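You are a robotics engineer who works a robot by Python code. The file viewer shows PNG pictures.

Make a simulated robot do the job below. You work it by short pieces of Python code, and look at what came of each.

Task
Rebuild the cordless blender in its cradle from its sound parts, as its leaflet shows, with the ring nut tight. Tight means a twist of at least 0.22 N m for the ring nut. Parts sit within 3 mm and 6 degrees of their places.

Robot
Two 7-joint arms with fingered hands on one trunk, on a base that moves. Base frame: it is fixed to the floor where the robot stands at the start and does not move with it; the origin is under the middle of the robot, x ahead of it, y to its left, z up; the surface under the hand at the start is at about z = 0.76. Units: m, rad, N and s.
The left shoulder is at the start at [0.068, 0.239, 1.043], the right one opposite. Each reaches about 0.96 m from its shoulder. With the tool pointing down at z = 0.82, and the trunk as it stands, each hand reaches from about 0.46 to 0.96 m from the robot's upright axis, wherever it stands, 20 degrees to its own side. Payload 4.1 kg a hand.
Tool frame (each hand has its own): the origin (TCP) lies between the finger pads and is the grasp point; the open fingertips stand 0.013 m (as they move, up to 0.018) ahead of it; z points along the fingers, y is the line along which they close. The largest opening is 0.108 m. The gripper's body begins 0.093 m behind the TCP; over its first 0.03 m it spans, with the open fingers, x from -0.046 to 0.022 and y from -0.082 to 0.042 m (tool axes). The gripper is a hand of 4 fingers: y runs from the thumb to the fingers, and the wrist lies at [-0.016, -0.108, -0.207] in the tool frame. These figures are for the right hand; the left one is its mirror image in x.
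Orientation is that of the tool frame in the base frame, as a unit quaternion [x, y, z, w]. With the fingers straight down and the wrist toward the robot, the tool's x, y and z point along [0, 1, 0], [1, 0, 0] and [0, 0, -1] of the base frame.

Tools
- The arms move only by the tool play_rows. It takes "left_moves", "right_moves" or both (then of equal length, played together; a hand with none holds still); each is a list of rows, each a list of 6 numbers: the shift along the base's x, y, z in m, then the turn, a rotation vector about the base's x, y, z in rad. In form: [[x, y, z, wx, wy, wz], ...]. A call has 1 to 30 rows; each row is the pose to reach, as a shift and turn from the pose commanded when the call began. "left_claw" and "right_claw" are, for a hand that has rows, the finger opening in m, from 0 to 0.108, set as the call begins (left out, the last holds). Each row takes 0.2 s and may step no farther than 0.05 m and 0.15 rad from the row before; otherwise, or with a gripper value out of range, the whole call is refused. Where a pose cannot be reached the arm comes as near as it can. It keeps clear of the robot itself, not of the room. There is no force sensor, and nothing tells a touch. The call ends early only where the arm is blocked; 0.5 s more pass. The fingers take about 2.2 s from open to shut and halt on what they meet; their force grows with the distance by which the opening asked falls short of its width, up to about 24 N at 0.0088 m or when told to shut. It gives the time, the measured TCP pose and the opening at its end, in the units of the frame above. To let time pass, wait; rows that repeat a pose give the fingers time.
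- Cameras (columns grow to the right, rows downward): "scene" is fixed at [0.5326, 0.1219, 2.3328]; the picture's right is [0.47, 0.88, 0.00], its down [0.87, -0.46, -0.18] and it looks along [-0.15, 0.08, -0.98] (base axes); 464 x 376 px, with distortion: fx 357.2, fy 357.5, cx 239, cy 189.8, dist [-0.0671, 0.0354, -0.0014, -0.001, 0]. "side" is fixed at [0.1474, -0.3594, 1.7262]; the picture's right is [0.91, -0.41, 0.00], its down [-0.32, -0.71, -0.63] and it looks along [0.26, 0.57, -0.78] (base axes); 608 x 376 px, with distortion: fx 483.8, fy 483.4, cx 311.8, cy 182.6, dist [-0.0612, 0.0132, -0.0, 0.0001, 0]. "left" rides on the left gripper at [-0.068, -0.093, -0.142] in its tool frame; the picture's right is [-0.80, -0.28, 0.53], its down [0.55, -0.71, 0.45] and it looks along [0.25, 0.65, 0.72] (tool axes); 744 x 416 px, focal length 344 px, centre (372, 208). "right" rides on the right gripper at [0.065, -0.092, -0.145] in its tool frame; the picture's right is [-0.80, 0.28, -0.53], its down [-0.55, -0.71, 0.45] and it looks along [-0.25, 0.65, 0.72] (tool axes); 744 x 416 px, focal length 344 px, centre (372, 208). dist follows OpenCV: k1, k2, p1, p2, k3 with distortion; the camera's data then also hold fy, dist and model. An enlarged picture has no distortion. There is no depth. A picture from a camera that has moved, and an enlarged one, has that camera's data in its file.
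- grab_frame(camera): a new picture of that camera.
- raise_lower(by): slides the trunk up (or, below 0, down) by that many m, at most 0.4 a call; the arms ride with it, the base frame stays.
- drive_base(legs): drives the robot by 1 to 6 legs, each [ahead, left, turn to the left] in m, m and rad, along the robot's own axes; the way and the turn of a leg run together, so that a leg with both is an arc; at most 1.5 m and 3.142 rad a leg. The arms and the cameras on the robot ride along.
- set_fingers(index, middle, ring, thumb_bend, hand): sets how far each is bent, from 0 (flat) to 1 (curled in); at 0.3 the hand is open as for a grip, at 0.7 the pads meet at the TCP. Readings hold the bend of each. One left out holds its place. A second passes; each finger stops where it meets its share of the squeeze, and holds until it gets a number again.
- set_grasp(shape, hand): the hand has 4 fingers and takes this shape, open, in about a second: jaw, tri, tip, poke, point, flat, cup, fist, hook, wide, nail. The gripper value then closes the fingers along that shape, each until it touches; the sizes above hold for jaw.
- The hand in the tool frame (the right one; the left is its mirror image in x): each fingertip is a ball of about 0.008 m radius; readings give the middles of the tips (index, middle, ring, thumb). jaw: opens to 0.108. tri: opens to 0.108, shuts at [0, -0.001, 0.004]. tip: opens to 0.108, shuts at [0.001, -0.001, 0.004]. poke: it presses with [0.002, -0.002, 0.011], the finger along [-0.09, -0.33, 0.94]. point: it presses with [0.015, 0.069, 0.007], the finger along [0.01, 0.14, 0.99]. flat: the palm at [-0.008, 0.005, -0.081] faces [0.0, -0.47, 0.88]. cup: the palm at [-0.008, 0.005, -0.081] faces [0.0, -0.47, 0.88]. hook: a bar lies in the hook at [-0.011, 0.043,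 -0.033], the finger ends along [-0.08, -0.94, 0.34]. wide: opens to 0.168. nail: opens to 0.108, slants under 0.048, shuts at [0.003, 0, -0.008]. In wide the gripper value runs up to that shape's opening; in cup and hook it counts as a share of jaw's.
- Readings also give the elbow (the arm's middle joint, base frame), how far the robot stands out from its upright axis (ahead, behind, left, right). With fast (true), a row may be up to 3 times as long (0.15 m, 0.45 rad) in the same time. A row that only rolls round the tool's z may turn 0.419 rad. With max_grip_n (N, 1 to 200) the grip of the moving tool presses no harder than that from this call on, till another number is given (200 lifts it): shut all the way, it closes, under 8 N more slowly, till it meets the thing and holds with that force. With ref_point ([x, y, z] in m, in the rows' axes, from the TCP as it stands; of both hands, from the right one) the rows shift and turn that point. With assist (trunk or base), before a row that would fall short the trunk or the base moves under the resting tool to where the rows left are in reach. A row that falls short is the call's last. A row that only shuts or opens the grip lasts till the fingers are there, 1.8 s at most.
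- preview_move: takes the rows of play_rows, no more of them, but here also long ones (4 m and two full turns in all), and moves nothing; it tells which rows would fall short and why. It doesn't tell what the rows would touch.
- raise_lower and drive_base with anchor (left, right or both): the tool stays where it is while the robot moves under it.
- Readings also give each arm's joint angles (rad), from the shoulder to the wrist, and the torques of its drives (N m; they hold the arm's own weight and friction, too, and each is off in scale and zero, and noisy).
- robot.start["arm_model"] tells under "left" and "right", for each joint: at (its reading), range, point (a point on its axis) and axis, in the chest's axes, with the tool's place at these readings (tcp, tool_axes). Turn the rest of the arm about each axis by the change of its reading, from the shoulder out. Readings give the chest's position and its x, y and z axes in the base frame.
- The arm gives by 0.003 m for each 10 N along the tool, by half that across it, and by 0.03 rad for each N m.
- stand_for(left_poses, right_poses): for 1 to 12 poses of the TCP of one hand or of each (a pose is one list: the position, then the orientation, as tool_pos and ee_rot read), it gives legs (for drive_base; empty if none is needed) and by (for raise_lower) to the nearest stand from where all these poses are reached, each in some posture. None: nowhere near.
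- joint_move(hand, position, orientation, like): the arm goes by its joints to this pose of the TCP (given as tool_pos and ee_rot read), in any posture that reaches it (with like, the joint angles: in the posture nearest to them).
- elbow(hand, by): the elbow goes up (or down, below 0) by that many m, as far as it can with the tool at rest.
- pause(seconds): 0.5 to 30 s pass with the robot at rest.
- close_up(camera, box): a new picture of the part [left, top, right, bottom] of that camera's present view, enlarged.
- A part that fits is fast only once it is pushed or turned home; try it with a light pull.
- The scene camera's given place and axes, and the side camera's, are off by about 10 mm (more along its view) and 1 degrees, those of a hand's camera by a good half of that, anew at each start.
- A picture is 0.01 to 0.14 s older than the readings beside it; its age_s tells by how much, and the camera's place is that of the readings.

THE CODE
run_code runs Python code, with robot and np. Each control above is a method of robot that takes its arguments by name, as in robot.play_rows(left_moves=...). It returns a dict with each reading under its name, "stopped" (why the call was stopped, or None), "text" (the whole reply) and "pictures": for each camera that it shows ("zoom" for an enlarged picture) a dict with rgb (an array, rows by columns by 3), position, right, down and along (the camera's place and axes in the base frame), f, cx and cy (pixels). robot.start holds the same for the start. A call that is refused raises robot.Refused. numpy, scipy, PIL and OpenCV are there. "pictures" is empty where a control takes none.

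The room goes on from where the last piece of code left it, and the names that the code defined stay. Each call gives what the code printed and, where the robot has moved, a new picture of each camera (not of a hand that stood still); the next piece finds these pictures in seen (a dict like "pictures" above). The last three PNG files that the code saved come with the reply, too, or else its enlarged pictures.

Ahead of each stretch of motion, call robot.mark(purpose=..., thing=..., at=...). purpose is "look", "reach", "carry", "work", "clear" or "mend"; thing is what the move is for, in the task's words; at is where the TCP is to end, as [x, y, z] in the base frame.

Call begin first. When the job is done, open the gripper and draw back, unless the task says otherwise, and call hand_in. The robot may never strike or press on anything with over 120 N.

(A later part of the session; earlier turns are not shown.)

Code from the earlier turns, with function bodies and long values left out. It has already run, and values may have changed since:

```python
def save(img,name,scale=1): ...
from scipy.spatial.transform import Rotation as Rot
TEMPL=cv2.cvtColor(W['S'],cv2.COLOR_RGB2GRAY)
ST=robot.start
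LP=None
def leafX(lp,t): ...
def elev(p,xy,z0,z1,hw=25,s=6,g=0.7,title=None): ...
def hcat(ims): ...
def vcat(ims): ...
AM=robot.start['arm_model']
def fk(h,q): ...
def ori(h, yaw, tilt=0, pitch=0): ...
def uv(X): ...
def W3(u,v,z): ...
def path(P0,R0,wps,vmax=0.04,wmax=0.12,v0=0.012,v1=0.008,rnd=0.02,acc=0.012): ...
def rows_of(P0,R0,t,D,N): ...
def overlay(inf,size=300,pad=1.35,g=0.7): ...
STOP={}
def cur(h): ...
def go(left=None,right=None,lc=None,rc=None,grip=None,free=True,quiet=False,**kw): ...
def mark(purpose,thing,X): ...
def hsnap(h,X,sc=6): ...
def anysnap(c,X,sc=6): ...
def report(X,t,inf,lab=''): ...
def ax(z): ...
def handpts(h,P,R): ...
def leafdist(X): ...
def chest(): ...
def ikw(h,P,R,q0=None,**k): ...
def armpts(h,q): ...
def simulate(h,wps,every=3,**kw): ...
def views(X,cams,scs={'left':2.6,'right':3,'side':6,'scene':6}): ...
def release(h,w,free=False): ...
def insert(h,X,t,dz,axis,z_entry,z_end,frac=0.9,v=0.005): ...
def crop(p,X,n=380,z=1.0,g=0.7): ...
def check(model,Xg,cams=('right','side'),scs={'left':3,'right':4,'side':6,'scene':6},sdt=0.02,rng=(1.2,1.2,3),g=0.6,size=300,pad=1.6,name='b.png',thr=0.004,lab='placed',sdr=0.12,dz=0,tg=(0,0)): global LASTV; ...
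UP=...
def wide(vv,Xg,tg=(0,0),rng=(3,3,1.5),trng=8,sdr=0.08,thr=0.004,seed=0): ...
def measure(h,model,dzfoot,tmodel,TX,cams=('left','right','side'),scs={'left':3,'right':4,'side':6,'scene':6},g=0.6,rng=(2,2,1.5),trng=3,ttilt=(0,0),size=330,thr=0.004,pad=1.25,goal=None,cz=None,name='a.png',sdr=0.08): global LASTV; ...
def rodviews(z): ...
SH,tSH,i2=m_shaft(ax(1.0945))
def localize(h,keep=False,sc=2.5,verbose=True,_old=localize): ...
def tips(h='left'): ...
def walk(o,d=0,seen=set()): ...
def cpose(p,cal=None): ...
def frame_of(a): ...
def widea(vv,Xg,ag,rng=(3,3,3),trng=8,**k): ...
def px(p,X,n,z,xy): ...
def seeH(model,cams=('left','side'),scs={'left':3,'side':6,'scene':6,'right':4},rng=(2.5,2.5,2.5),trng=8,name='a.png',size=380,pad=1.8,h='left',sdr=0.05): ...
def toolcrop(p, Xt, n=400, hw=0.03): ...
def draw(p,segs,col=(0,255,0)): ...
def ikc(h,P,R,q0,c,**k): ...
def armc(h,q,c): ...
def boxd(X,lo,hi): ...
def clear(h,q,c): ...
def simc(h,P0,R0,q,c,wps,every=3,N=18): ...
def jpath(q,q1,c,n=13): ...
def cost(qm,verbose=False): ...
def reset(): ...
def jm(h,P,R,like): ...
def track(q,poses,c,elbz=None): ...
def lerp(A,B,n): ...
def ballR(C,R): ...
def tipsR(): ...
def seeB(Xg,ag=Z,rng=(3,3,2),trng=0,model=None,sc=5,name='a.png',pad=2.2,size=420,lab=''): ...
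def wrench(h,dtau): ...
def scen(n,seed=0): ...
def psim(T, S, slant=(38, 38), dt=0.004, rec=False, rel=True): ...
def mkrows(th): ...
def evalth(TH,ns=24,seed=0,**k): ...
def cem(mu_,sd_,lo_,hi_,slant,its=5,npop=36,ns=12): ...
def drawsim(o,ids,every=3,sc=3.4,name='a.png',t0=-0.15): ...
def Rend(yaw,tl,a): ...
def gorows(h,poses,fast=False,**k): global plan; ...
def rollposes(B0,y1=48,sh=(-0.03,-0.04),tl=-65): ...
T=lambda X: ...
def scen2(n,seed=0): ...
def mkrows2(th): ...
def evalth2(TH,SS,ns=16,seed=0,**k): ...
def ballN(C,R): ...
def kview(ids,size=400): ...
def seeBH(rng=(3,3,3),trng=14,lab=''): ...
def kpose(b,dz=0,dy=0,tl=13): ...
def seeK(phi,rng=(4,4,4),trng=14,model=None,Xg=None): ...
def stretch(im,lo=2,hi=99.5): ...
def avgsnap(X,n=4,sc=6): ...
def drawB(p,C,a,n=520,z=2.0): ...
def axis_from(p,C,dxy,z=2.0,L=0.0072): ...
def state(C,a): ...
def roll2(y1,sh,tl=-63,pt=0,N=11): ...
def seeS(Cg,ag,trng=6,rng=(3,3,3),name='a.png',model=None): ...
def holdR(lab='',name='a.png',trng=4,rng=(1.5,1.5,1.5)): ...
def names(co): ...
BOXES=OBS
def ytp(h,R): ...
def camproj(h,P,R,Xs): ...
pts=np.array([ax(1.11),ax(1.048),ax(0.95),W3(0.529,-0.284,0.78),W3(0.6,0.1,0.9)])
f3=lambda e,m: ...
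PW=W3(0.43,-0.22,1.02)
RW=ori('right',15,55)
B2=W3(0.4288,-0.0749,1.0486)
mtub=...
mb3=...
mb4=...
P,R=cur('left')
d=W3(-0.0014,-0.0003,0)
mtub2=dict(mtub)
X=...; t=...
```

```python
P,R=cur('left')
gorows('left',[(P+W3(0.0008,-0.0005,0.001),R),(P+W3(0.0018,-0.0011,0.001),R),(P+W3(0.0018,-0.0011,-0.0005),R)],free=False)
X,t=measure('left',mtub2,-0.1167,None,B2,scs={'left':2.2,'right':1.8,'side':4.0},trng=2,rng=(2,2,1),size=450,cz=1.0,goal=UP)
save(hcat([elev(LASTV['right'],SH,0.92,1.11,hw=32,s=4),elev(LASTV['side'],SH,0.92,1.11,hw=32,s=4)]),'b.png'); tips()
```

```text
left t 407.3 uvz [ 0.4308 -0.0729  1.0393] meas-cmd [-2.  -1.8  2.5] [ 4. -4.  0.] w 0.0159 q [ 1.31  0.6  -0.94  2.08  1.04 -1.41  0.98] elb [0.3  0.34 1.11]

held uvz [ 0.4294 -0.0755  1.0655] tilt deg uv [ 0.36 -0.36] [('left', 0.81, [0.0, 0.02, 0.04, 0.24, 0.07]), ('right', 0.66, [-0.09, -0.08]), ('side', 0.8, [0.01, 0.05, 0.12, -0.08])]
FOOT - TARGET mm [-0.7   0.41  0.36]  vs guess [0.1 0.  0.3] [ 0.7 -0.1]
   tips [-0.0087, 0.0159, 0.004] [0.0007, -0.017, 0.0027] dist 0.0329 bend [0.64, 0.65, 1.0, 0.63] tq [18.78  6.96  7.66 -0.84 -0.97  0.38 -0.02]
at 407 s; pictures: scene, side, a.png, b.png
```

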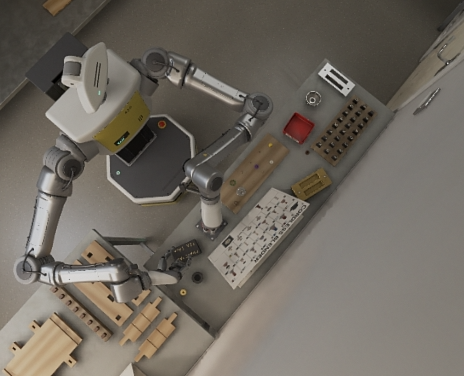

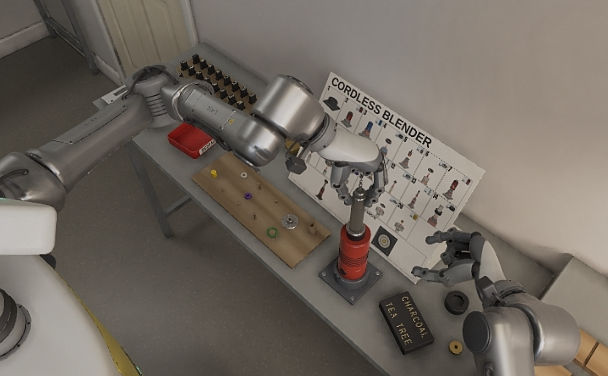

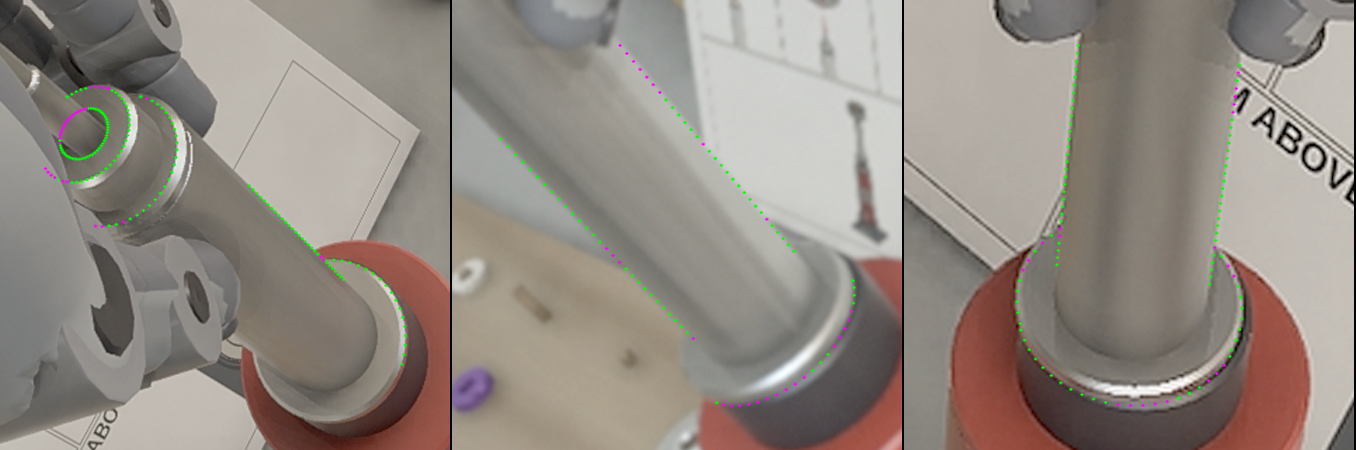

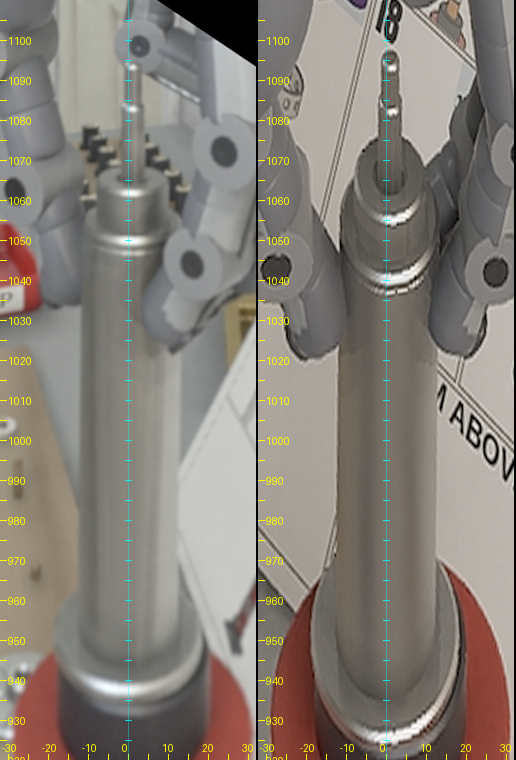

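```python
PWL=W3(0.41,0.085,1.02); RWL=ori('left',-20,52)
mark('clear','steel tube',PWL)
release('left',0.06)
P,R=cur('left')
wps=[(P+W3(0.022,0.030,0.004),R),(P+W3(0.022,0.065,0.004),R),(PWL,RWL)]
print(camproj('left',PWL,RWL,pts)); simulate('left',wps,every=2)
X,t=check({'right':[('s',-105,-45,12.45),('c',-116.3,18.3,(-70,70))],'side':mtub['side']},ax(1.0652),cams=('right','side'),scs={'right':2,'side':4},dz=-0.07,rng=(2,2,1),size=450,pad=1.2,name='a.png')
save(hcat([elev(LASTV['right'],SH,0.92,1.11,hw=32,s=4),elev(LASTV['side'],SH,0.92,1.11,hw=32,s=4)]),'b.png')
```

```text
left t 409.1 uvz [ 0.4308 -0.0729  1.0393] meas-cmd [-1.2 -1.8  0.1] [ 2. -2.  1.] w 0.0598 q [ 1.3   0.6  -0.94  2.08  1.04 -1.41  0.98] elb [0.3  0.34 1.12]
([[577.0, 92.0], [523.0, 165.0], [463.0, 245.0], [449.0, 232.0], [211.0, 204.0]], array([0.349, 0.186, 1.16 ]))
1 [ 0.452 -0.034  1.043] leaf 0.137 e 0.0 q [ 1.3  0.7 -0.9  2.1  1.1 -1.4  0.9] elbow [0.29 0.37 1.12] fore [0.33 0.06 1.22] wrist [0.39 0.07 1.24]
3 [0.445 0.008 1.039] leaf 0.141 e 0.0 q [ 1.2  0.8 -0.8  2.1  1.2 -1.3  0.9] elbow [0.26 0.42 1.1 ] fore [0.33 0.12 1.21] wrist [0.39 0.13 1.23]
5 [0.434 0.033 1.033] leaf 0.146 e 0.0 q [ 1.   0.9 -0.7  2.2  1.3 -1.2  1. ] elbow [0.23 0.46 1.07] fore [0.33 0.17 1.19] wrist [0.39 0.18 1.21]
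7 [0.423 0.058 1.027] leaf 0.152 e 0.0 q [ 0.9  0.9 -0.6  2.2  1.3 -1.   1. ] elbow [0.19 0.49 1.05] fore [0.32 0.21 1.17] wrist [0.38 0.23 1.17]
9 [0.414 0.076 1.022] leaf 0.155 e 0.0 q [ 0.7  1.  -0.5  2.2  1.4 -1.   1.1] elbow [0.16 0.51 1.03] fore [0.31 0.24 1.15] wrist [0.37 0.27 1.15]
11 [0.41  0.085 1.02 ] leaf 0.156 e 0.0 q [ 0.7  1.  -0.5  2.2  1.4 -0.9  1.1] elbow [0.14 0.52 1.02] fore [0.31 0.26 1.14] wrist [0.37 0.28 1.13]
placed uvz [ 0.4295 -0.0733  1.0646] tilt deg uv [-0.12 -0.17] [('right', 0.8, [0.07, 0.09]), ('side', 0.83, [0.04, 0.09, 0.09, -0.04])]
at 409 s; pictures: scene, left, side, a.png, b.png
```

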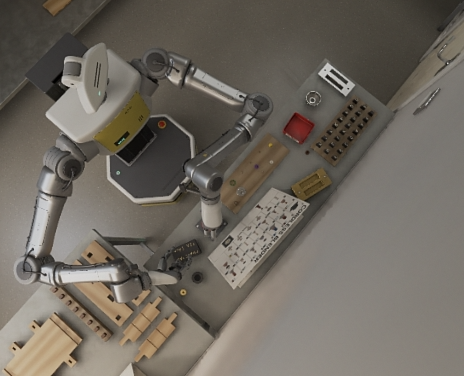

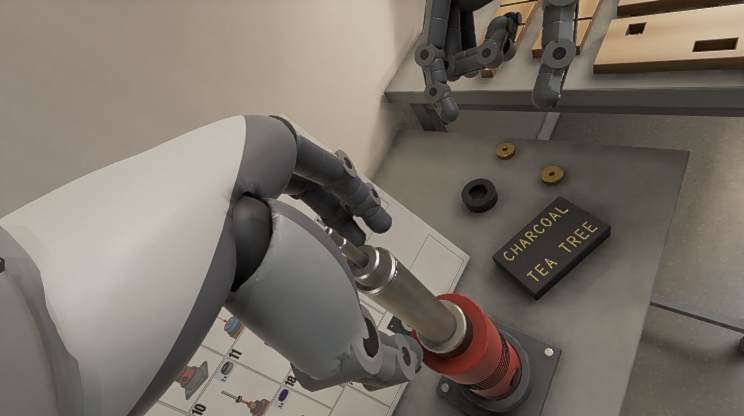

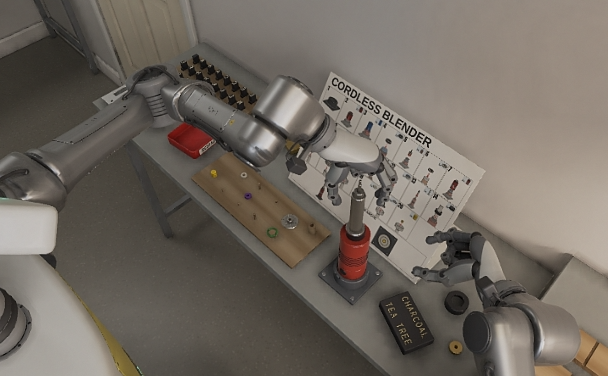

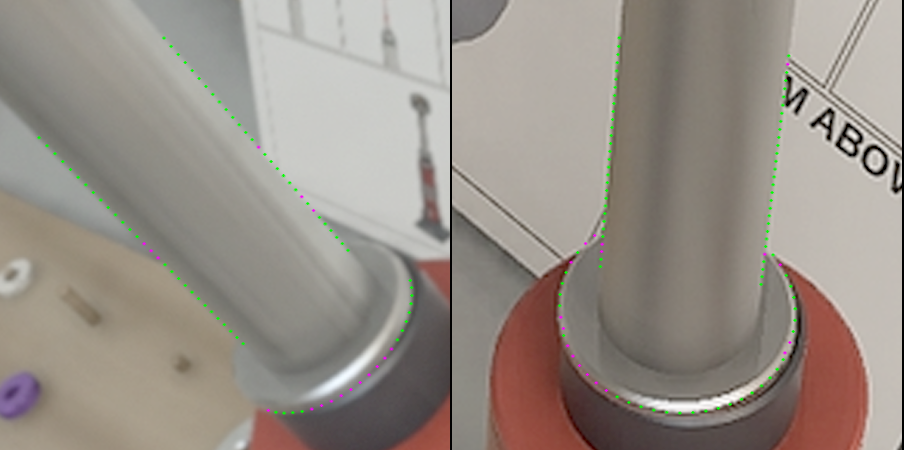

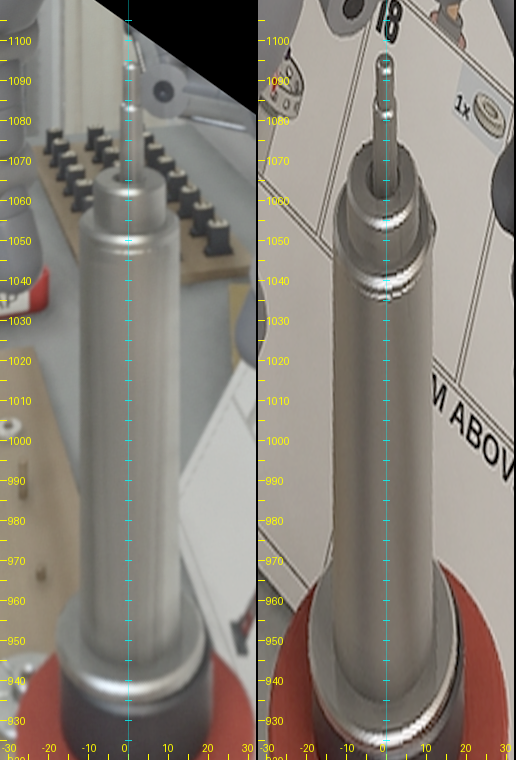

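```python
NG=W3(0.529,-0.284,0.780)
localize('left'); PNl=hsnap('left',NG,6)
go(left=wps,vmax=0.03,v0=0.008,rnd=0.015,grip=200)
localize('left'); localize('right')
vs=views(NG,('right','left','side','scene'),{'right':5,'left':6,'side':6,'scene':6})
save(hcat([crop(PNl,NG,400,1.5,0.5)]+[crop(vs[c],NG,400,z,0.5) for c,z in (('right',1.1),('side',2.2),('scene',4))]),'a.png')
pl=vs['left']; 
q=hsnap('left',leafX(LP,[(750,600)])[0],2.2); save(q['rgb'],'b.png')
```

```text
localize left 24 d uvz mm [-0.3  0.1  0.6] [-0.1  0.3 -0.8] rms 0.35
left t 412.5 uvz [0.4092 0.0833 1.0197] meas-cmd [-0.9 -1.8 -0.3] [ 1. -1. -5.] w 0.0605 q [ 0.67  0.96 -0.46  2.23  1.39 -0.96  1.09] elb [0.15 0.51 1.  ]
localize left 86 d uvz mm [0.4 0.8 1.2] [-0.7 -1.9  0.7] rms 0.18
localize right 201 d uvz mm [-0.2 -0.7 -0.3] [-1.1  0.8 -0.1] rms 0.13
at 413 s; pictures: scene, left, side, a.png, b.png
```

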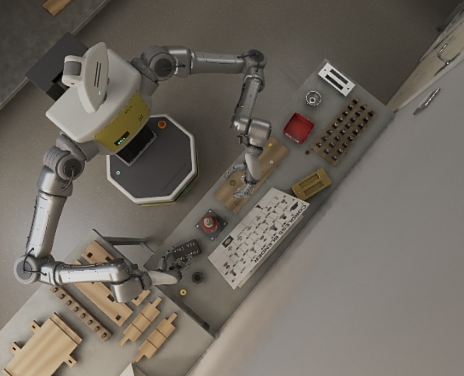

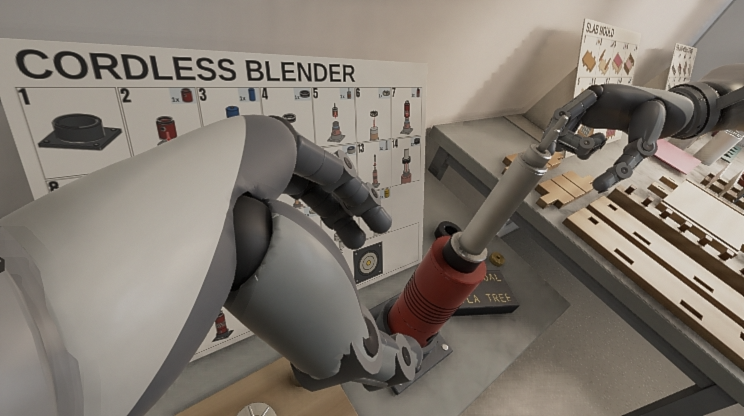

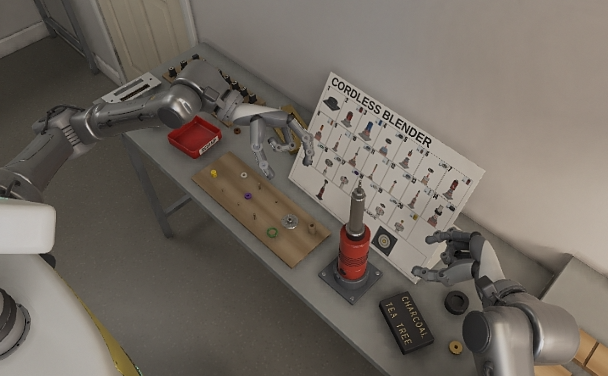

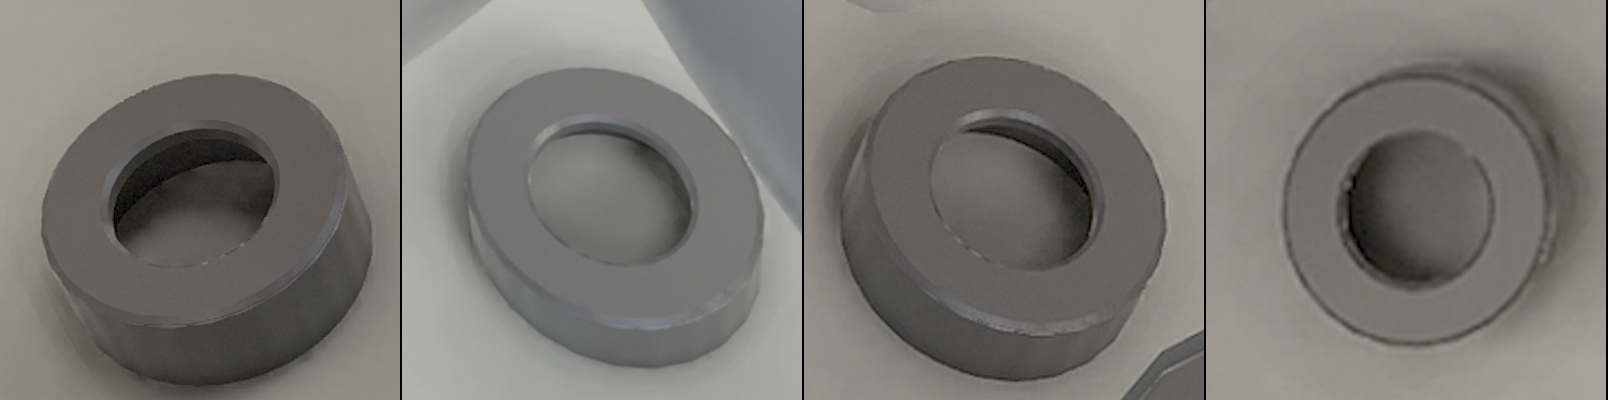

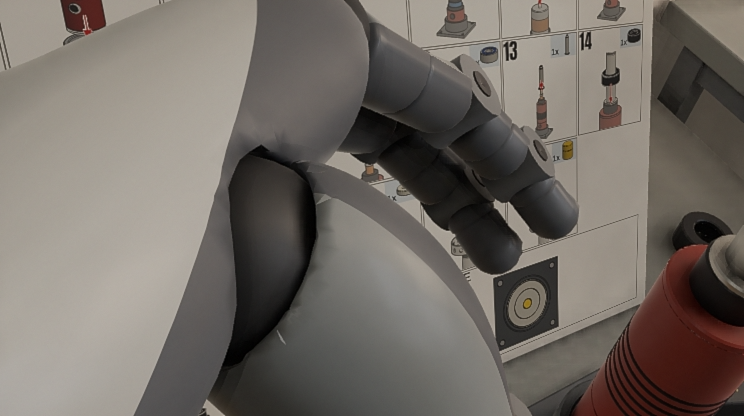

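```python
mnut=[('c',0,23.0,'all'),('c',0,14.0,'all'),('c',-20.0,23.8,(-70,70))]
Xn,t,inf=wide([(PNl,mnut),(vs['right'],mnut),(vs['side'],mnut),(vs['scene'],mnut[:2])],NG,(0,0),rng=(3,3,2),trng=0,sdr=0.5); report(Xn,t,inf,'nut')
save(hcat([overlay(i,330,1.2,0.5) for i in inf]),'a.png')
print(TEMPL.shape)
ims=[]
for (x,y) in [(1400,480),(110,690),(320,690),(530,690),(750,690),(960,690),(1170,690),(300,880)]:
    Xc=leafX(LP,[(x,y)])[0]; q=anysnap('side',Xc,6); ims.append(crop(q,Xc,440,1.5,0.8))
save(vcat([hcat(ims[:4]),hcat(ims[4:])]),'b.png')
```

```text
nut uvz [ 0.5313 -0.2846  0.7809] tilt deg uv [-0.  0.] [('left', 0.64, [0.23, -0.06, 0.57]), ('right', 0.85, [-0.0, 0.17, 0.26]), ('side', 0.55, [0.21, -0.13, 0.11]), ('scene', 0.64, [0.52, -0.13])]
(1000, 1500)
at 413 s; pictures: a.png, b.png
```

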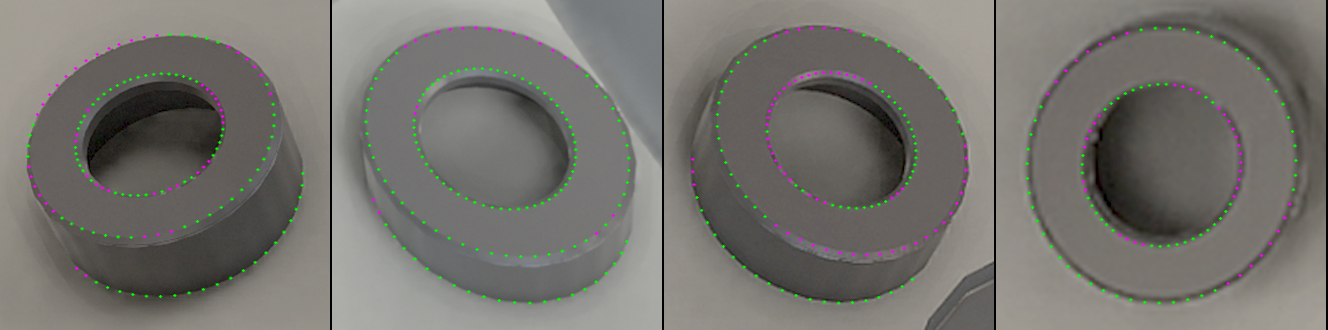

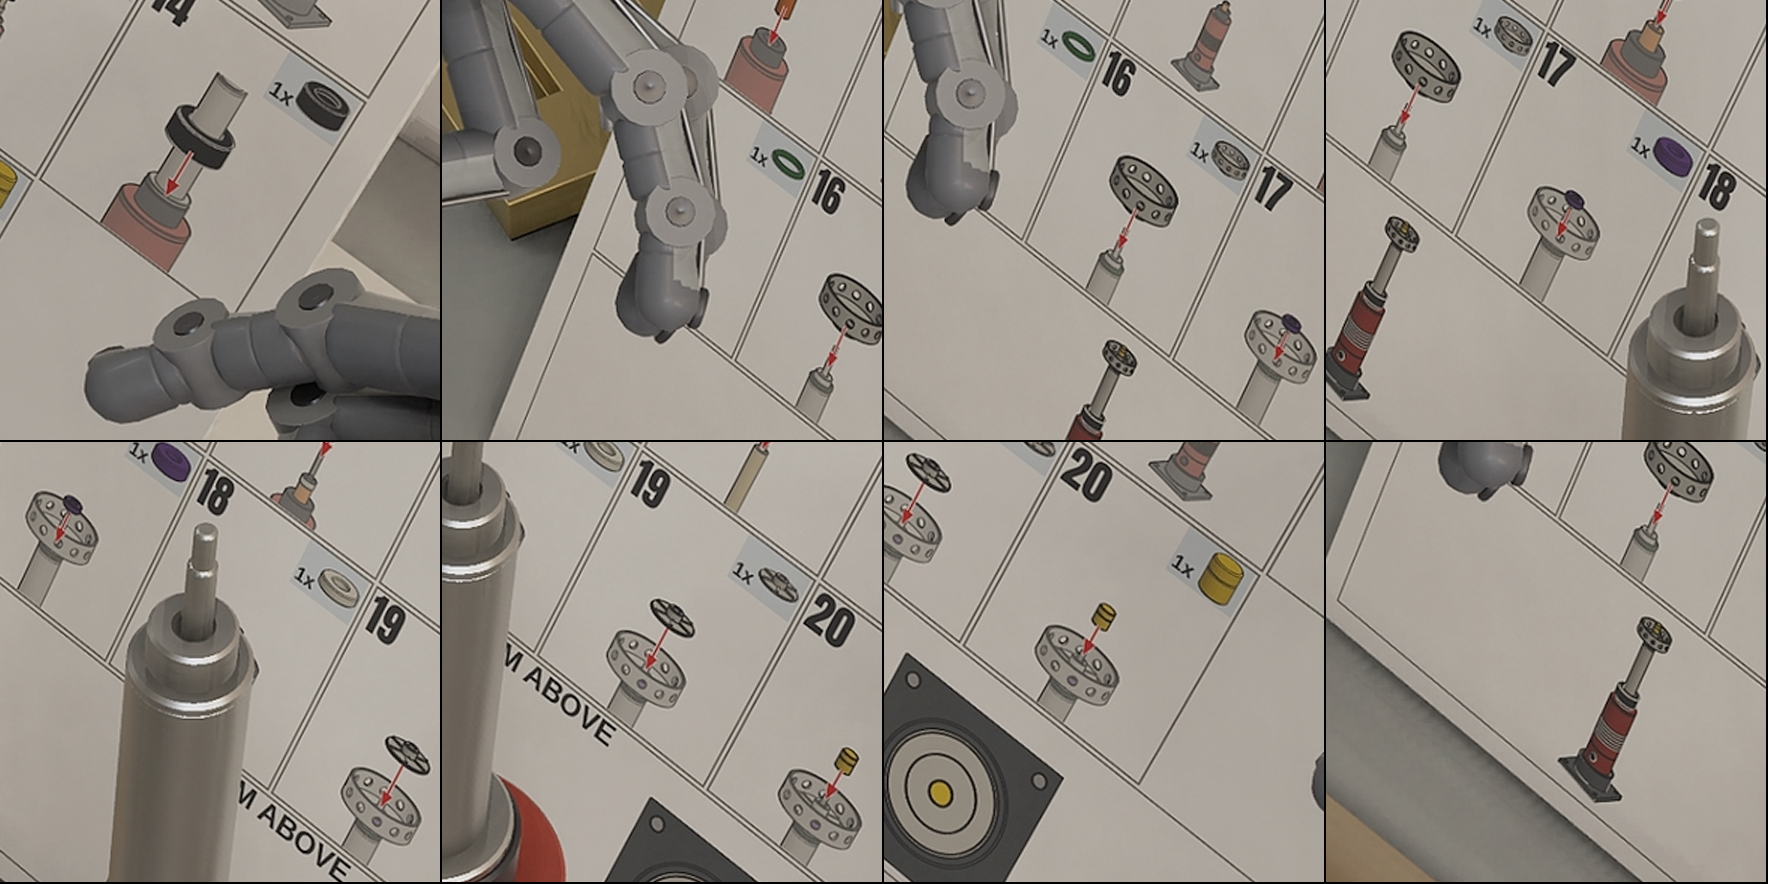

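```python
NUT=Xn.copy(); print(np.array(AM['right']['range']).T)
q=np.array(ST['right_joint angles']); c,A=chest()
def trk(q,poses,h='right',show=True):
    for P,R in poses:
        q,e,m,_=ikw(h,P,R,q,w0=1.0); a=armpts(h,q)
        if show: print(uv(P).round(3),ytp(h,R),'e%.3f m%.2f'%(e,m.min()),q.round(2),'elb',uv(a[0]).round(2),'fore',uv(a[2]).round(2),'wr',uv(a[3]).round(2),'leaf %.3f'%leafdist(handpts(h,P,R)).min(),'top %.3f'%boxd(np.vstack([np.linspace(a[0],a[2],6),a[3:]]),*BOXES['top']))
    return q
print(BOXES['top'])
GN=NUT+[0,0,-0.0095]
P0,R0=cur('right')
for yw in (-30,):
    RN=ori('right',yw,38); t_,D_=path(P0,R0,[(GN+[0,0,0.08],RN),(GN,RN)]); rows=rows_of(P0,R0,t_,D_,8)
    q1=trk(q,[(P0+r[:3],Rot.from_rotvec(r[3:]).as_matrix()@R0) for r in rows])
print('strokes')
q2=trk(q,[(ax(0.945),ori('right',y,38)) for y in (15,30,45,60,75,90)]); print()
q2=trk(q2,[(ax(0.945),ori('right',y,38)) for y in (75,60,45,30,15,0,-15,-30,-45,-60,-75)])
```

```text
[[-1.1519 -0.4014 -2.5656  0.0349 -2.8623 -2.0071 -3.002 ]
 [ 2.9671  2.5656  2.5656  2.5133  2.8623  2.0071  3.002 ]]
((0.07, -2, 0.72), (0.75, -0.41, 0.89))
[ 0.441 -0.229  1.003] (10, 53, 0) e0.000 m0.41 [ 0.52  1.26 -0.4   2.11  1.68 -0.74  0.87] elb [ 0.07 -0.59  1.06] fore [ 0.32 -0.38  1.13] wr [ 0.37 -0.42  1.11] leaf 0.113 top 0.174
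[ 0.46  -0.241  0.97 ] (2, 50, -1) e0.000 m0.39 [ 0.47  1.22 -0.43  2.13  1.36 -0.73  1.1 ] elb [ 0.07 -0.59  1.04] fore [ 0.31 -0.37  1.09] wr [ 0.36 -0.41  1.09] leaf 0.090 top 0.152
[ 0.481 -0.254  0.935] (-8, 46, -2) e0.000 m0.40 [ 0.42  1.12 -0.44  2.12  1.03 -0.81  1.31] elb [ 0.07 -0.57  1.  ] fore [ 0.31 -0.35  1.06] wr [ 0.36 -0.4   1.07] leaf 0.073 top 0.114
[ 0.502 -0.267  0.9  ] (-17, 43, -1) e0.000 m0.43 [ 0.39  1.02 -0.46  2.08  0.75 -0.91  1.46] elb [ 0.07 -0.55  0.97] fore [ 0.32 -0.34  1.02] wr [ 0.36 -0.38  1.04] leaf 0.080 top 0.077
[ 0.523 -0.279  0.865] (-26, 39, 0) e0.000 m0.50 [ 0.38  0.91 -0.49  2.02  0.52 -1.01  1.58] elb [ 0.08 -0.53  0.93] fore [ 0.33 -0.32  0.99] wr [ 0.36 -0.36  1.02] leaf 0.083 top 0.044
[ 0.531 -0.285  0.825] (-30, 38, 0) e0.000 m0.57 [ 0.36  0.84 -0.52  1.94  0.39 -1.    1.61] elb [ 0.07 -0.51  0.91] fore [ 0.33 -0.31  0.95] wr [ 0.37 -0.35  0.98] leaf 0.080 top 0.020
[ 0.531 -0.285  0.791] (-30, 38, 0) e0.000 m0.63 [ 0.32  0.8  -0.54  1.88  0.34 -0.94  1.59] elb [ 0.07 -0.5   0.9 ] fore [ 0.33 -0.31  0.91] wr [ 0.37 -0.35  0.94] leaf 0.069 top 0.007
[ 0.531 -0.285  0.771] (-30, 38, 0) e0.000 m0.67 [ 0.31  0.77 -0.54  1.84  0.31 -0.9   1.59] elb [ 0.06 -0.49  0.89] fore [ 0.33 -0.31  0.89] wr [ 0.37 -0.35  0.92] leaf 0.065 top 0.000
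strokes
[ 0.429 -0.075  0.945] (15, 38, 0) e0.001 m0.29 [ 0.68  0.86 -0.64  2.22  0.99 -1.08  1.19] elb [ 0.17 -0.49  0.97] fore [ 0.3  -0.21  1.08] wr [ 0.36 -0.24  1.1 ] leaf 0.097 top 0.084
[ 0.429 -0.075  0.945] (30, 38, 0) e0.000 m0.42 [ 0.74  0.85 -0.61  2.1   1.32 -1.07  0.82] elb [ 0.18 -0.49  0.99] fore [ 0.35 -0.22  1.1 ] wr [ 0.41 -0.25  1.1 ] leaf 0.097 top 0.099
[ 0.429 -0.075  0.945] (45, 38, 0) e0.000 m0.58 [ 0.81  0.8  -0.57  1.93  1.61 -1.19  0.46] elb [ 0.21 -0.47  1.  ] fore [ 0.4  -0.23  1.12] wr [ 0.45 -0.25  1.1 ] leaf 0.095 top 0.105
[ 0.429 -0.075  0.945] (60, 38, 0) e0.000 m0.64 [ 0.89  0.73 -0.56  1.75  1.79 -1.36  0.16] elb [ 0.23 -0.44  1.  ] fore [ 0.44 -0.22  1.13] wr [ 0.5  -0.24  1.1 ] leaf 0.098 top 0.114
[ 0.429 -0.075  0.945] (75, 38, 0) e0.000 m0.45 [ 0.98  0.65 -0.58  1.56  1.91 -1.56 -0.08] elb [ 0.26 -0.4   1.02] fore [ 0.49 -0.2   1.14] wr [ 0.54 -0.22  1.1 ] leaf 0.101 top 0.128
[ 0.429 -0.075  0.945] (90, 38, 0) e0.000 m0.26 [ 1.08  0.56 -0.62  1.38  1.98 -1.75 -0.3 ] elb [ 0.28 -0.36  1.04] fore [ 0.53 -0.17  1.15] wr [ 0.57 -0.18  1.1 ] leaf 0.099 top 0.153

[ 0.429 -0.075  0.945] (75, 38, 0) e0.000 m0.46 [ 0.99  0.65 -0.59  1.56  1.92 -1.55 -0.09] elb [ 0.26 -0.4   1.02] fore [ 0.49 -0.2   1.14] wr [ 0.54 -0.22  1.1 ] leaf 0.101 top 0.130
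[ 0.429 -0.075  0.945] (60, 38, 0) e0.000 m0.64 [ 0.89  0.73 -0.56  1.75  1.8  -1.36  0.16] elb [ 0.23 -0.44  1.  ] fore [ 0.45 -0.22  1.13] wr [ 0.5  -0.24  1.1 ] leaf 0.098 top 0.114
[ 0.429 -0.075  0.945] (45, 38, 0) e0.000 m0.58 [ 0.8   0.78 -0.54  1.93  1.59 -1.22  0.45] elb [ 0.21 -0.46  0.99] fore [ 0.4  -0.23  1.12] wr [ 0.45 -0.25  1.1 ] leaf 0.095 top 0.098
[ 0.429 -0.075  0.945] (30, 38, 0) e0.000 m0.42 [ 0.7   0.78 -0.52  2.09  1.3  -1.16  0.79] elb [ 0.18 -0.47  0.96] fore [ 0.35 -0.22  1.1 ] wr [ 0.41 -0.25  1.1 ] leaf 0.097 top 0.075
[ 0.429 -0.075  0.945] (15, 38, 0) e0.000 m0.30 [ 0.62  0.74 -0.52  2.22  0.97 -1.22  1.11] elb [ 0.16 -0.46  0.93] fore [ 0.3  -0.21  1.09] wr [ 0.36 -0.24  1.1 ] leaf 0.097 top 0.044
[ 0.429 -0.075  0.945] (0, 38, 0) e0.000 m0.21 [ 0.57  0.66 -0.55  2.3   0.66 -1.36  1.39] elb [ 0.15 -0.44  0.91] fore [ 0.27 -0.18  1.08] wr [ 0.32 -0.22  1.1 ] leaf 0.096 top 0.016
[ 0.429 -0.075  0.945] (-15, 38, 0) e0.000 m0.16 [ 0.56  0.56 -0.62  2.35  0.37 -1.56  1.61] elb [ 0.15 -0.41  0.89] fore [ 0.24 -0.15  1.07] wr [ 0.29 -0.18  1.1 ] leaf 0.099 top 0.000
[ 0.429 -0.075  0.945] (-30, 38, 0) e0.000 m0.17 [ 0.58  0.46 -0.71  2.35  0.12 -1.77  1.8 ] elb [ 0.16 -0.37  0.87] fore [ 0.23 -0.11  1.06] wr [ 0.27 -0.14  1.1 ] leaf 0.105 top 0.038
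[ 0.429 -0.075  0.945] (-45, 38, 0) e0.000 m0.02 [ 0.62  0.35 -0.78  2.29 -0.09 -1.98  1.94] elb [ 0.17 -0.33  0.86] fore [ 0.22 -0.06  1.05] wr [ 0.25 -0.1   1.1 ] leaf 0.112 top 0.083
[ 0.429 -0.075  0.945] (-60, 38, 0) e0.001 m0.00 [ 0.5  -0.05 -0.62  2.11 -0.59 -2.01  1.66] elb [ 0.12 -0.19  0.82] fore [0.24 0.   1.06] wr [ 0.25 -0.05  1.1 ] leaf 0.122 top 0.219
[ 0.429 -0.075  0.945] (-75, 38, 0) e0.000 m0.00 [ 0.49 -0.23 -0.55  1.95 -0.89 -2.01  1.7 ] elb [ 0.11 -0.13  0.83] fore [0.27 0.05 1.06] wr [ 0.27 -0.01  1.1 ] leaf 0.136 top 0.284
at 413 s; pictures: none, as the robot has not moved
```

```python
def mn(h,q,P,R,c,A):
    q=np.array(q,float); Pc=A.T@(P-c); Rc=A.T@R
    for it in range(8):
        p,Rq,pts_,axs=fk(h,q); e=np.r_[Pc-p,Rot.from_matrix(Rc@Rq.T).as_rotvec()]
        J=np.array([np.r_[np.cross(axs[i],p-pts_[i]),axs[i]] for i in range(7)]).T
        q=q+np.linalg.pinv(J)@e
    return q
def simn(h,P0,R0,q,wps,dz=0,N=30,every=5,show=True):
    c,A=chest(); c=c+[0,0,dz]; lo,hi=np.array(AM[h]['range']).T
    t_,D_=path(P0,R0,wps); rows=rows_of(P0,R0,t_,D_,N)
    for i,r in enumerate(rows):
        P=P0+r[:3]; R=Rot.from_rotvec(r[3:]).as_matrix()@R0; q=mn(h,q,P,R,c,A); a=armpts(h,q)+[0,0,dz]
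        if show and (i%every==every-1 or i==N-1): print(uv(P).round(3),ytp(h,R),'m%.2f'%np.minimum(q-lo,hi-q).min(),q.round(2),'elb',uv(a[0]).round(2),'fore',uv(a[2]).round(2),'wr',uv(a[3]).round(2),'leaf %.3f'%leafdist(handpts(h,P,R)).min(),'top %.3f'%boxd(np.vstack([np.linspace(a[0],a[2],6),a[3:]]),*BOXES['top']))
    return P,R,q
# test on last move
S=STOP[('right',380.0)]; _=simn('right',S['P'],S['R'],[1.01,0.99,-0.63,2.04,1.68,-1.1,0.72],[(PW,RW)],every=30); print(ST['right_joint angles'],uv(ST['right_elbow']))
for yw in (-30,-45):
    RN=ori('right',yw,38); print(yw); _=simn('right',*cur('right'),ST['right_joint angles'],[(GN+[0,0,0.08],RN),(GN,RN)],every=6)
```

```text
[ 0.43 -0.22  1.02] (15, 55, 0) m0.42 [ 0.54  1.26 -0.37  2.09  1.81 -0.79  0.77] elb [ 0.08 -0.59  1.07] fore [ 0.32 -0.38  1.15] wr [ 0.37 -0.42  1.13] leaf 0.130 top 0.177
[0.524, 1.265, -0.342, 2.087, 1.841, -0.789, 0.738] [ 0.0702 -0.5893  1.0703]
-30
[ 0.452 -0.236  0.984] (6, 52, -1) m0.39 [ 0.51  1.27 -0.46  2.12  1.51 -0.69  1.01] elb [ 0.07 -0.59  1.07] fore [ 0.31 -0.37  1.11] wr [ 0.36 -0.42  1.1 ] leaf 0.098 top 0.175
[ 0.485 -0.256  0.928] (-9, 46, -2) m0.40 [ 0.44  1.16 -0.53  2.11  0.96 -0.76  1.4 ] elb [ 0.07 -0.58  1.02] fore [ 0.31 -0.35  1.05] wr [ 0.36 -0.4   1.06] leaf 0.073 top 0.129
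[ 0.519 -0.277  0.872] (-24, 40, -1) m0.48 [ 0.41  0.99 -0.56  2.03  0.55 -0.94  1.63] elb [ 0.08 -0.54  0.96] fore [ 0.32 -0.32  0.99] wr [ 0.36 -0.37  1.02] leaf 0.083 top 0.070
[ 0.531 -0.285  0.809] (-30, 38, 0) m0.60 [ 0.37  0.88 -0.6   1.91  0.36 -0.94  1.68] elb [ 0.07 -0.52  0.92] fore [ 0.33 -0.31  0.93] wr [ 0.37 -0.35  0.96] leaf 0.074 top 0.031
[ 0.531 -0.285  0.771] (-30, 38, 0) m0.67 [ 0.33  0.83 -0.61  1.84  0.3  -0.86  1.67] elb [ 0.07 -0.51  0.9 ] fore [ 0.33 -0.31  0.89] wr [ 0.37 -0.35  0.92] leaf 0.065 top 0.008
-45
[ 0.451 -0.235  0.985] (3, 52, -1) m0.36 [ 0.5   1.28 -0.47  2.16  1.4  -0.67  1.13] elb [ 0.07 -0.6   1.07] fore [ 0.3  -0.37  1.1 ] wr [ 0.35 -0.41  1.1 ] leaf 0.100 top 0.176
[ 0.482 -0.254  0.934] (-16, 46, -2) m0.34 [ 0.41  1.13 -0.5   2.17  0.8  -0.84  1.59] elb [ 0.06 -0.58  1.01] fore [ 0.3  -0.34  1.04] wr [ 0.34 -0.38  1.07] leaf 0.081 top 0.116
[ 0.512 -0.273  0.883] (-34, 41, -1) m0.41 [ 0.4   0.95 -0.56  2.1   0.39 -1.1   1.83] elb [ 0.08 -0.53  0.95] fore [ 0.31 -0.3   0.99] wr [ 0.34 -0.34  1.03] leaf 0.085 top 0.056
[ 0.531 -0.285  0.82 ] (-45, 38, 0) m0.55 [ 0.39  0.81 -0.63  1.96  0.15 -1.19  1.95] elb [ 0.08 -0.5   0.91] fore [ 0.32 -0.27  0.93] wr [ 0.36 -0.31  0.97] leaf 0.061 top 0.015
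[ 0.531 -0.285  0.771] (-45, 38, 0) m0.65 [ 0.34  0.76 -0.66  1.86  0.07 -1.09  1.96] elb [ 0.07 -0.49  0.89] fore [ 0.32 -0.27  0.88] wr [ 0.36 -0.31  0.92] leaf 0.047 top 0.000
at 413 s; pictures: none, as the robot has not moved
```

```python
def nullto(h,q,P,R,zt,dz=0):
    c,A=chest(); c=c+[0,0,dz]; q=mn(h,q,P,R,c,A)
    for it in range(200):
        p,Rq,pts_,axs=fk(h,q); J=np.array([np.r_[np.cross(axs[i],p-pts_[i]),axs[i]] for i in range(7)]).T; n=np.linalg.svd(J)[2][-1]
        z0=armpts(h,q)[0][2]+dz; z1=armpts(h,q+1e-3*n)[0][2]+dz; g=(z1-z0)/1e-3
        if abs(zt-z0)<1e-3 or abs(g)<0.01: break
        q=mn(h,q+n*np.clip((zt-z0)/g,-0.03,0.03),P,R,c,A)
    return q
RN=ori('right',-30,38)
for zt in (1.17,1.22):
    q=nullto('right',ST['right_joint angles'],*cur('right'),zt); print(zt,q.round(2),uv(armpts('right',q)[0]))
    P,R,q=simn('right',*cur('right'),q,[(GN+[0,0,0.08],RN),(GN,RN)],every=10)
    Rs=ori('right',60,38)
    P,R,q=simn('right',P,R,q,[(GN+[0,0,0.08],RN),(W3(0.47,-0.2,1.08),ori('right',20,38)),(ax(1.13),Rs)],every=6)
    P,R,q=simn('right',P,R,q,[(ax(0.95),ori('right',90,38))],every=15)
    P,R,q=simn('right',P,R,q,[(ax(0.945),ori('right',-10,38))],every=6); print()
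```

```text
1.17 [ 0.87  1.48 -0.84  2.08  2.13 -0.52  0.56] [ 0.0814 -0.6001  1.1692]
[ 0.474 -0.249  0.947] (-4, 48, -1) m0.39 [ 0.8   1.44 -1.06  2.13  0.97 -0.37  1.59] elb [ 0.08 -0.6   1.14] fore [ 0.31 -0.37  1.05] wr [ 0.36 -0.4   1.08] leaf 0.077 top 0.166
[ 0.529 -0.283  0.854] (-29, 38, 0) m0.52 [ 0.59  1.15 -0.92  1.99  0.38 -0.82  2.01] elb [ 0.1  -0.57  1.03] fore [ 0.33 -0.33  0.96] wr [ 0.37 -0.35  1.01] leaf 0.083 top 0.090
[ 0.531 -0.285  0.771] (-30, 38, 0) m0.68 [ 0.49  1.03 -0.94  1.83  0.21 -0.74  2.03] elb [ 0.09 -0.55  0.97] fore [ 0.33 -0.33  0.88] wr [ 0.37 -0.35  0.92] leaf 0.065 top 0.027
[ 0.525 -0.276  0.874] (-25, 38, 0) m0.49 [ 0.64  1.2  -0.94  2.02  0.46 -0.79  1.95] elb [ 0.1  -0.57  1.05] fore [ 0.33 -0.33  0.98] wr [ 0.37 -0.36  1.03] leaf 0.081 top 0.110
[ 0.495 -0.235  0.985] (-1, 38, 0) m0.40 [ 0.99  1.4  -1.07  2.11  1.14 -0.59  1.39] elb [ 0.12 -0.58  1.16] fore [ 0.33 -0.34  1.11] wr [ 0.39 -0.37  1.14] leaf 0.067 top 0.235
[ 0.466 -0.189  1.084] (24, 38, 0) m0.53 [ 1.24  1.36 -0.97  1.98  1.93 -0.81  0.66] elb [ 0.15 -0.56  1.21] fore [ 0.37 -0.32  1.25] wr [ 0.42 -0.36  1.24] leaf 0.133 top 0.318
[ 0.442 -0.114  1.114] (47, 38, 0) m0.69 [ 1.33  1.13 -0.89  1.8   2.17 -1.09  0.33] elb [ 0.22 -0.51  1.2 ] fore [ 0.42 -0.26  1.3 ] wr [ 0.47 -0.29  1.27] leaf 0.168 top 0.308
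[ 0.429 -0.075  1.13 ] (60, 38, 0) m0.62 [ 1.39  0.99 -0.86  1.69  2.25 -1.24  0.2 ] elb [ 0.25 -0.46  1.2 ] fore [ 0.44 -0.22  1.32] wr [ 0.5  -0.24  1.28] leaf 0.192 top 0.308
[ 0.429 -0.075  1.024] (78, 38, 0) m0.59 [ 1.28  0.82 -0.89  1.52  2.25 -1.42 -0.17] elb [ 0.28 -0.43  1.14] fore [ 0.5  -0.19  1.22] wr [ 0.54 -0.21  1.18] leaf 0.140 top 0.247
[ 0.429 -0.075  0.95 ] (90, 38, 0) m0.45 [ 1.24  0.69 -0.93  1.36  2.22 -1.56 -0.42] elb [ 0.29 -0.39  1.1 ] fore [ 0.53 -0.16  1.15] wr [ 0.57 -0.18  1.1 ] leaf 0.102 top 0.212
[ 0.429 -0.075  0.949] (72, 38, 0) m0.70 [ 1.17  0.83 -0.94  1.58  2.16 -1.27 -0.16] elb [ 0.27 -0.44  1.1 ] fore [ 0.49 -0.2   1.15] wr [ 0.53 -0.22  1.1 ] leaf 0.104 top 0.208
[ 0.429 -0.075  0.948] (48, 38, 0) m0.62 [ 1.11  1.01 -1.02  1.89  1.93 -0.86  0.29] elb [ 0.23 -0.5   1.11] fore [ 0.41 -0.22  1.13] wr [ 0.46 -0.25  1.1 ] leaf 0.097 top 0.222
[ 0.429 -0.075  0.947] (25, 38, 0) m0.35 [ 1.07  1.13 -1.16  2.16  1.24 -0.61  1.13] elb [ 0.19 -0.53  1.12] fore [ 0.33 -0.23  1.09] wr [ 0.39 -0.25  1.1 ] leaf 0.100 top 0.217
[ 0.429 -0.075  0.946] (2, 38, 0) m0.21 [ 0.89  1.06 -1.05  2.3   0.64 -0.93  1.78] elb [ 0.18 -0.53  1.06] fore [ 0.27 -0.21  1.06] wr [ 0.33 -0.22  1.1 ] leaf 0.096 top 0.170
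[ 0.429 -0.075  0.945] (-10, 38, 0) m0.16 [ 0.86  0.98 -1.04  2.36  0.47 -1.17  2.  ] elb [ 0.19 -0.51  1.03] fore [ 0.25 -0.19  1.05] wr [ 0.3  -0.19  1.1 ] leaf 0.097 top 0.144

1.22 [ 1.19  1.54 -1.22  2.05  2.39 -0.42  0.34] [ 0.0899 -0.5918  1.22  ]
[ 0.474 -0.249  0.947] (-4, 48, -1) m0.02 [ 2.04  1.24 -2.54  2.11  2.23  0.32  0.73] elb [ 0.17 -0.5   1.35] fore [ 0.33 -0.35  1.1 ] wr [ 0.36 -0.4   1.08] leaf 0.077 top 0.187
[ 0.529 -0.283  0.854] (-29, 38, 0) m-0.16 [ 1.98  0.77 -2.73  1.94  2.93  0.67  0.61] elb [ 0.27 -0.36  1.33] fore [ 0.37 -0.29  1.02] wr [ 0.37 -0.35  1.01] leaf 0.083 top 0.129
[ 0.531 -0.285  0.771] (-30, 38, 0) m-0.11 [ 1.78  0.7  -2.68  1.82  2.92  0.76  0.62] elb [ 0.3  -0.35  1.26] fore [ 0.37 -0.29  0.94] wr [ 0.37 -0.35  0.92] leaf 0.065 top 0.068
[ 0.525 -0.276  0.874] (-25, 38, 0) m-0.17 [ 2.03  0.8  -2.74  1.97  2.87  0.63  0.6 ] elb [ 0.26 -0.37  1.35] fore [ 0.36 -0.29  1.04] wr [ 0.37 -0.36  1.03] leaf 0.081 top 0.147
[ 0.495 -0.235  0.985] (-1, 38, 0) m-0.05 [ 2.22  1.12 -2.61  2.05  2.37  0.2   0.63] elb [ 0.17 -0.45  1.4 ] fore [ 0.36 -0.32  1.15] wr [ 0.39 -0.37  1.14] leaf 0.067 top 0.251
[ 0.466 -0.189  1.084] (24, 38, 0) m0.50 [ 1.87  1.39 -1.78  1.94  2.36 -0.53  0.35] elb [ 0.14 -0.53  1.32] fore [ 0.38 -0.32  1.26] wr [ 0.42 -0.36  1.24] leaf 0.133 top 0.351
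[ 0.442 -0.114  1.114] (47, 38, 0) m0.29 [ 1.77  1.21 -1.51  1.75  2.58 -0.86  0.02] elb [ 0.2  -0.49  1.31] fore [ 0.43 -0.25  1.31] wr [ 0.47 -0.29  1.27] leaf 0.168 top 0.396
[ 0.429 -0.075  1.13 ] (60, 38, 0) m0.23 [ 1.76  1.08 -1.43  1.63  2.63 -1.03 -0.09] elb [ 0.23 -0.45  1.3 ] fore [ 0.46 -0.21  1.33] wr [ 0.5  -0.24  1.28] leaf 0.192 top 0.414
[ 0.429 -0.075  1.024] (78, 38, 0) m0.25 [ 1.58  0.9  -1.39  1.46  2.61 -1.23 -0.42] elb [ 0.28 -0.42  1.23] fore [ 0.51 -0.18  1.23] wr [ 0.54 -0.21  1.18] leaf 0.140 top 0.344
[ 0.429 -0.075  0.95 ] (90, 38, 0) m0.31 [ 1.49  0.75 -1.39  1.31  2.55 -1.38 -0.63] elb [ 0.3  -0.38  1.18] fore [ 0.54 -0.15  1.15] wr [ 0.57 -0.18  1.1 ] leaf 0.102 top 0.297
[ 0.429 -0.075  0.949] (72, 38, 0) m0.31 [ 1.49  0.9  -1.44  1.53  2.55 -1.05 -0.43] elb [ 0.28 -0.43  1.2 ] fore [ 0.5  -0.19  1.15] wr [ 0.53 -0.22  1.1 ] leaf 0.104 top 0.284
[ 0.429 -0.075  0.948] (48, 38, 0) m0.39 [ 1.58  1.06 -1.64  1.83  2.47 -0.56 -0.09] elb [ 0.24 -0.47  1.24] fore [ 0.43 -0.21  1.14] wr [ 0.46 -0.25  1.1 ] leaf 0.097 top 0.265
[ 0.429 -0.075  0.947] (25, 38, 0) m0.35 [ 1.99  1.   -2.22  2.09  2.48  0.09  0.29] elb [ 0.23 -0.42  1.35] fore [ 0.35 -0.2   1.13] wr [ 0.39 -0.25  1.1 ] leaf 0.100 top 0.265
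[ 0.429 -0.075  0.946] (2, 38, 0) m-0.08 [ 2.22  0.75 -2.47  2.21  2.95  0.53  0.34] elb [ 0.24 -0.32  1.41] fore [ 0.31 -0.16  1.13] wr [ 0.33 -0.22  1.1 ] leaf 0.096 top 0.283
[ 0.429 -0.075  0.945] (-10, 38, 0) m-0.33 [ 2.26  0.64 -2.49  2.24  3.19  0.69  0.38] elb [ 0.24 -0.27  1.42] fore [ 0.29 -0.14  1.12] wr [ 0.3  -0.19  1.1 ] leaf 0.097 top 0.300
at 413 s; pictures: none, as the robot has not moved
```

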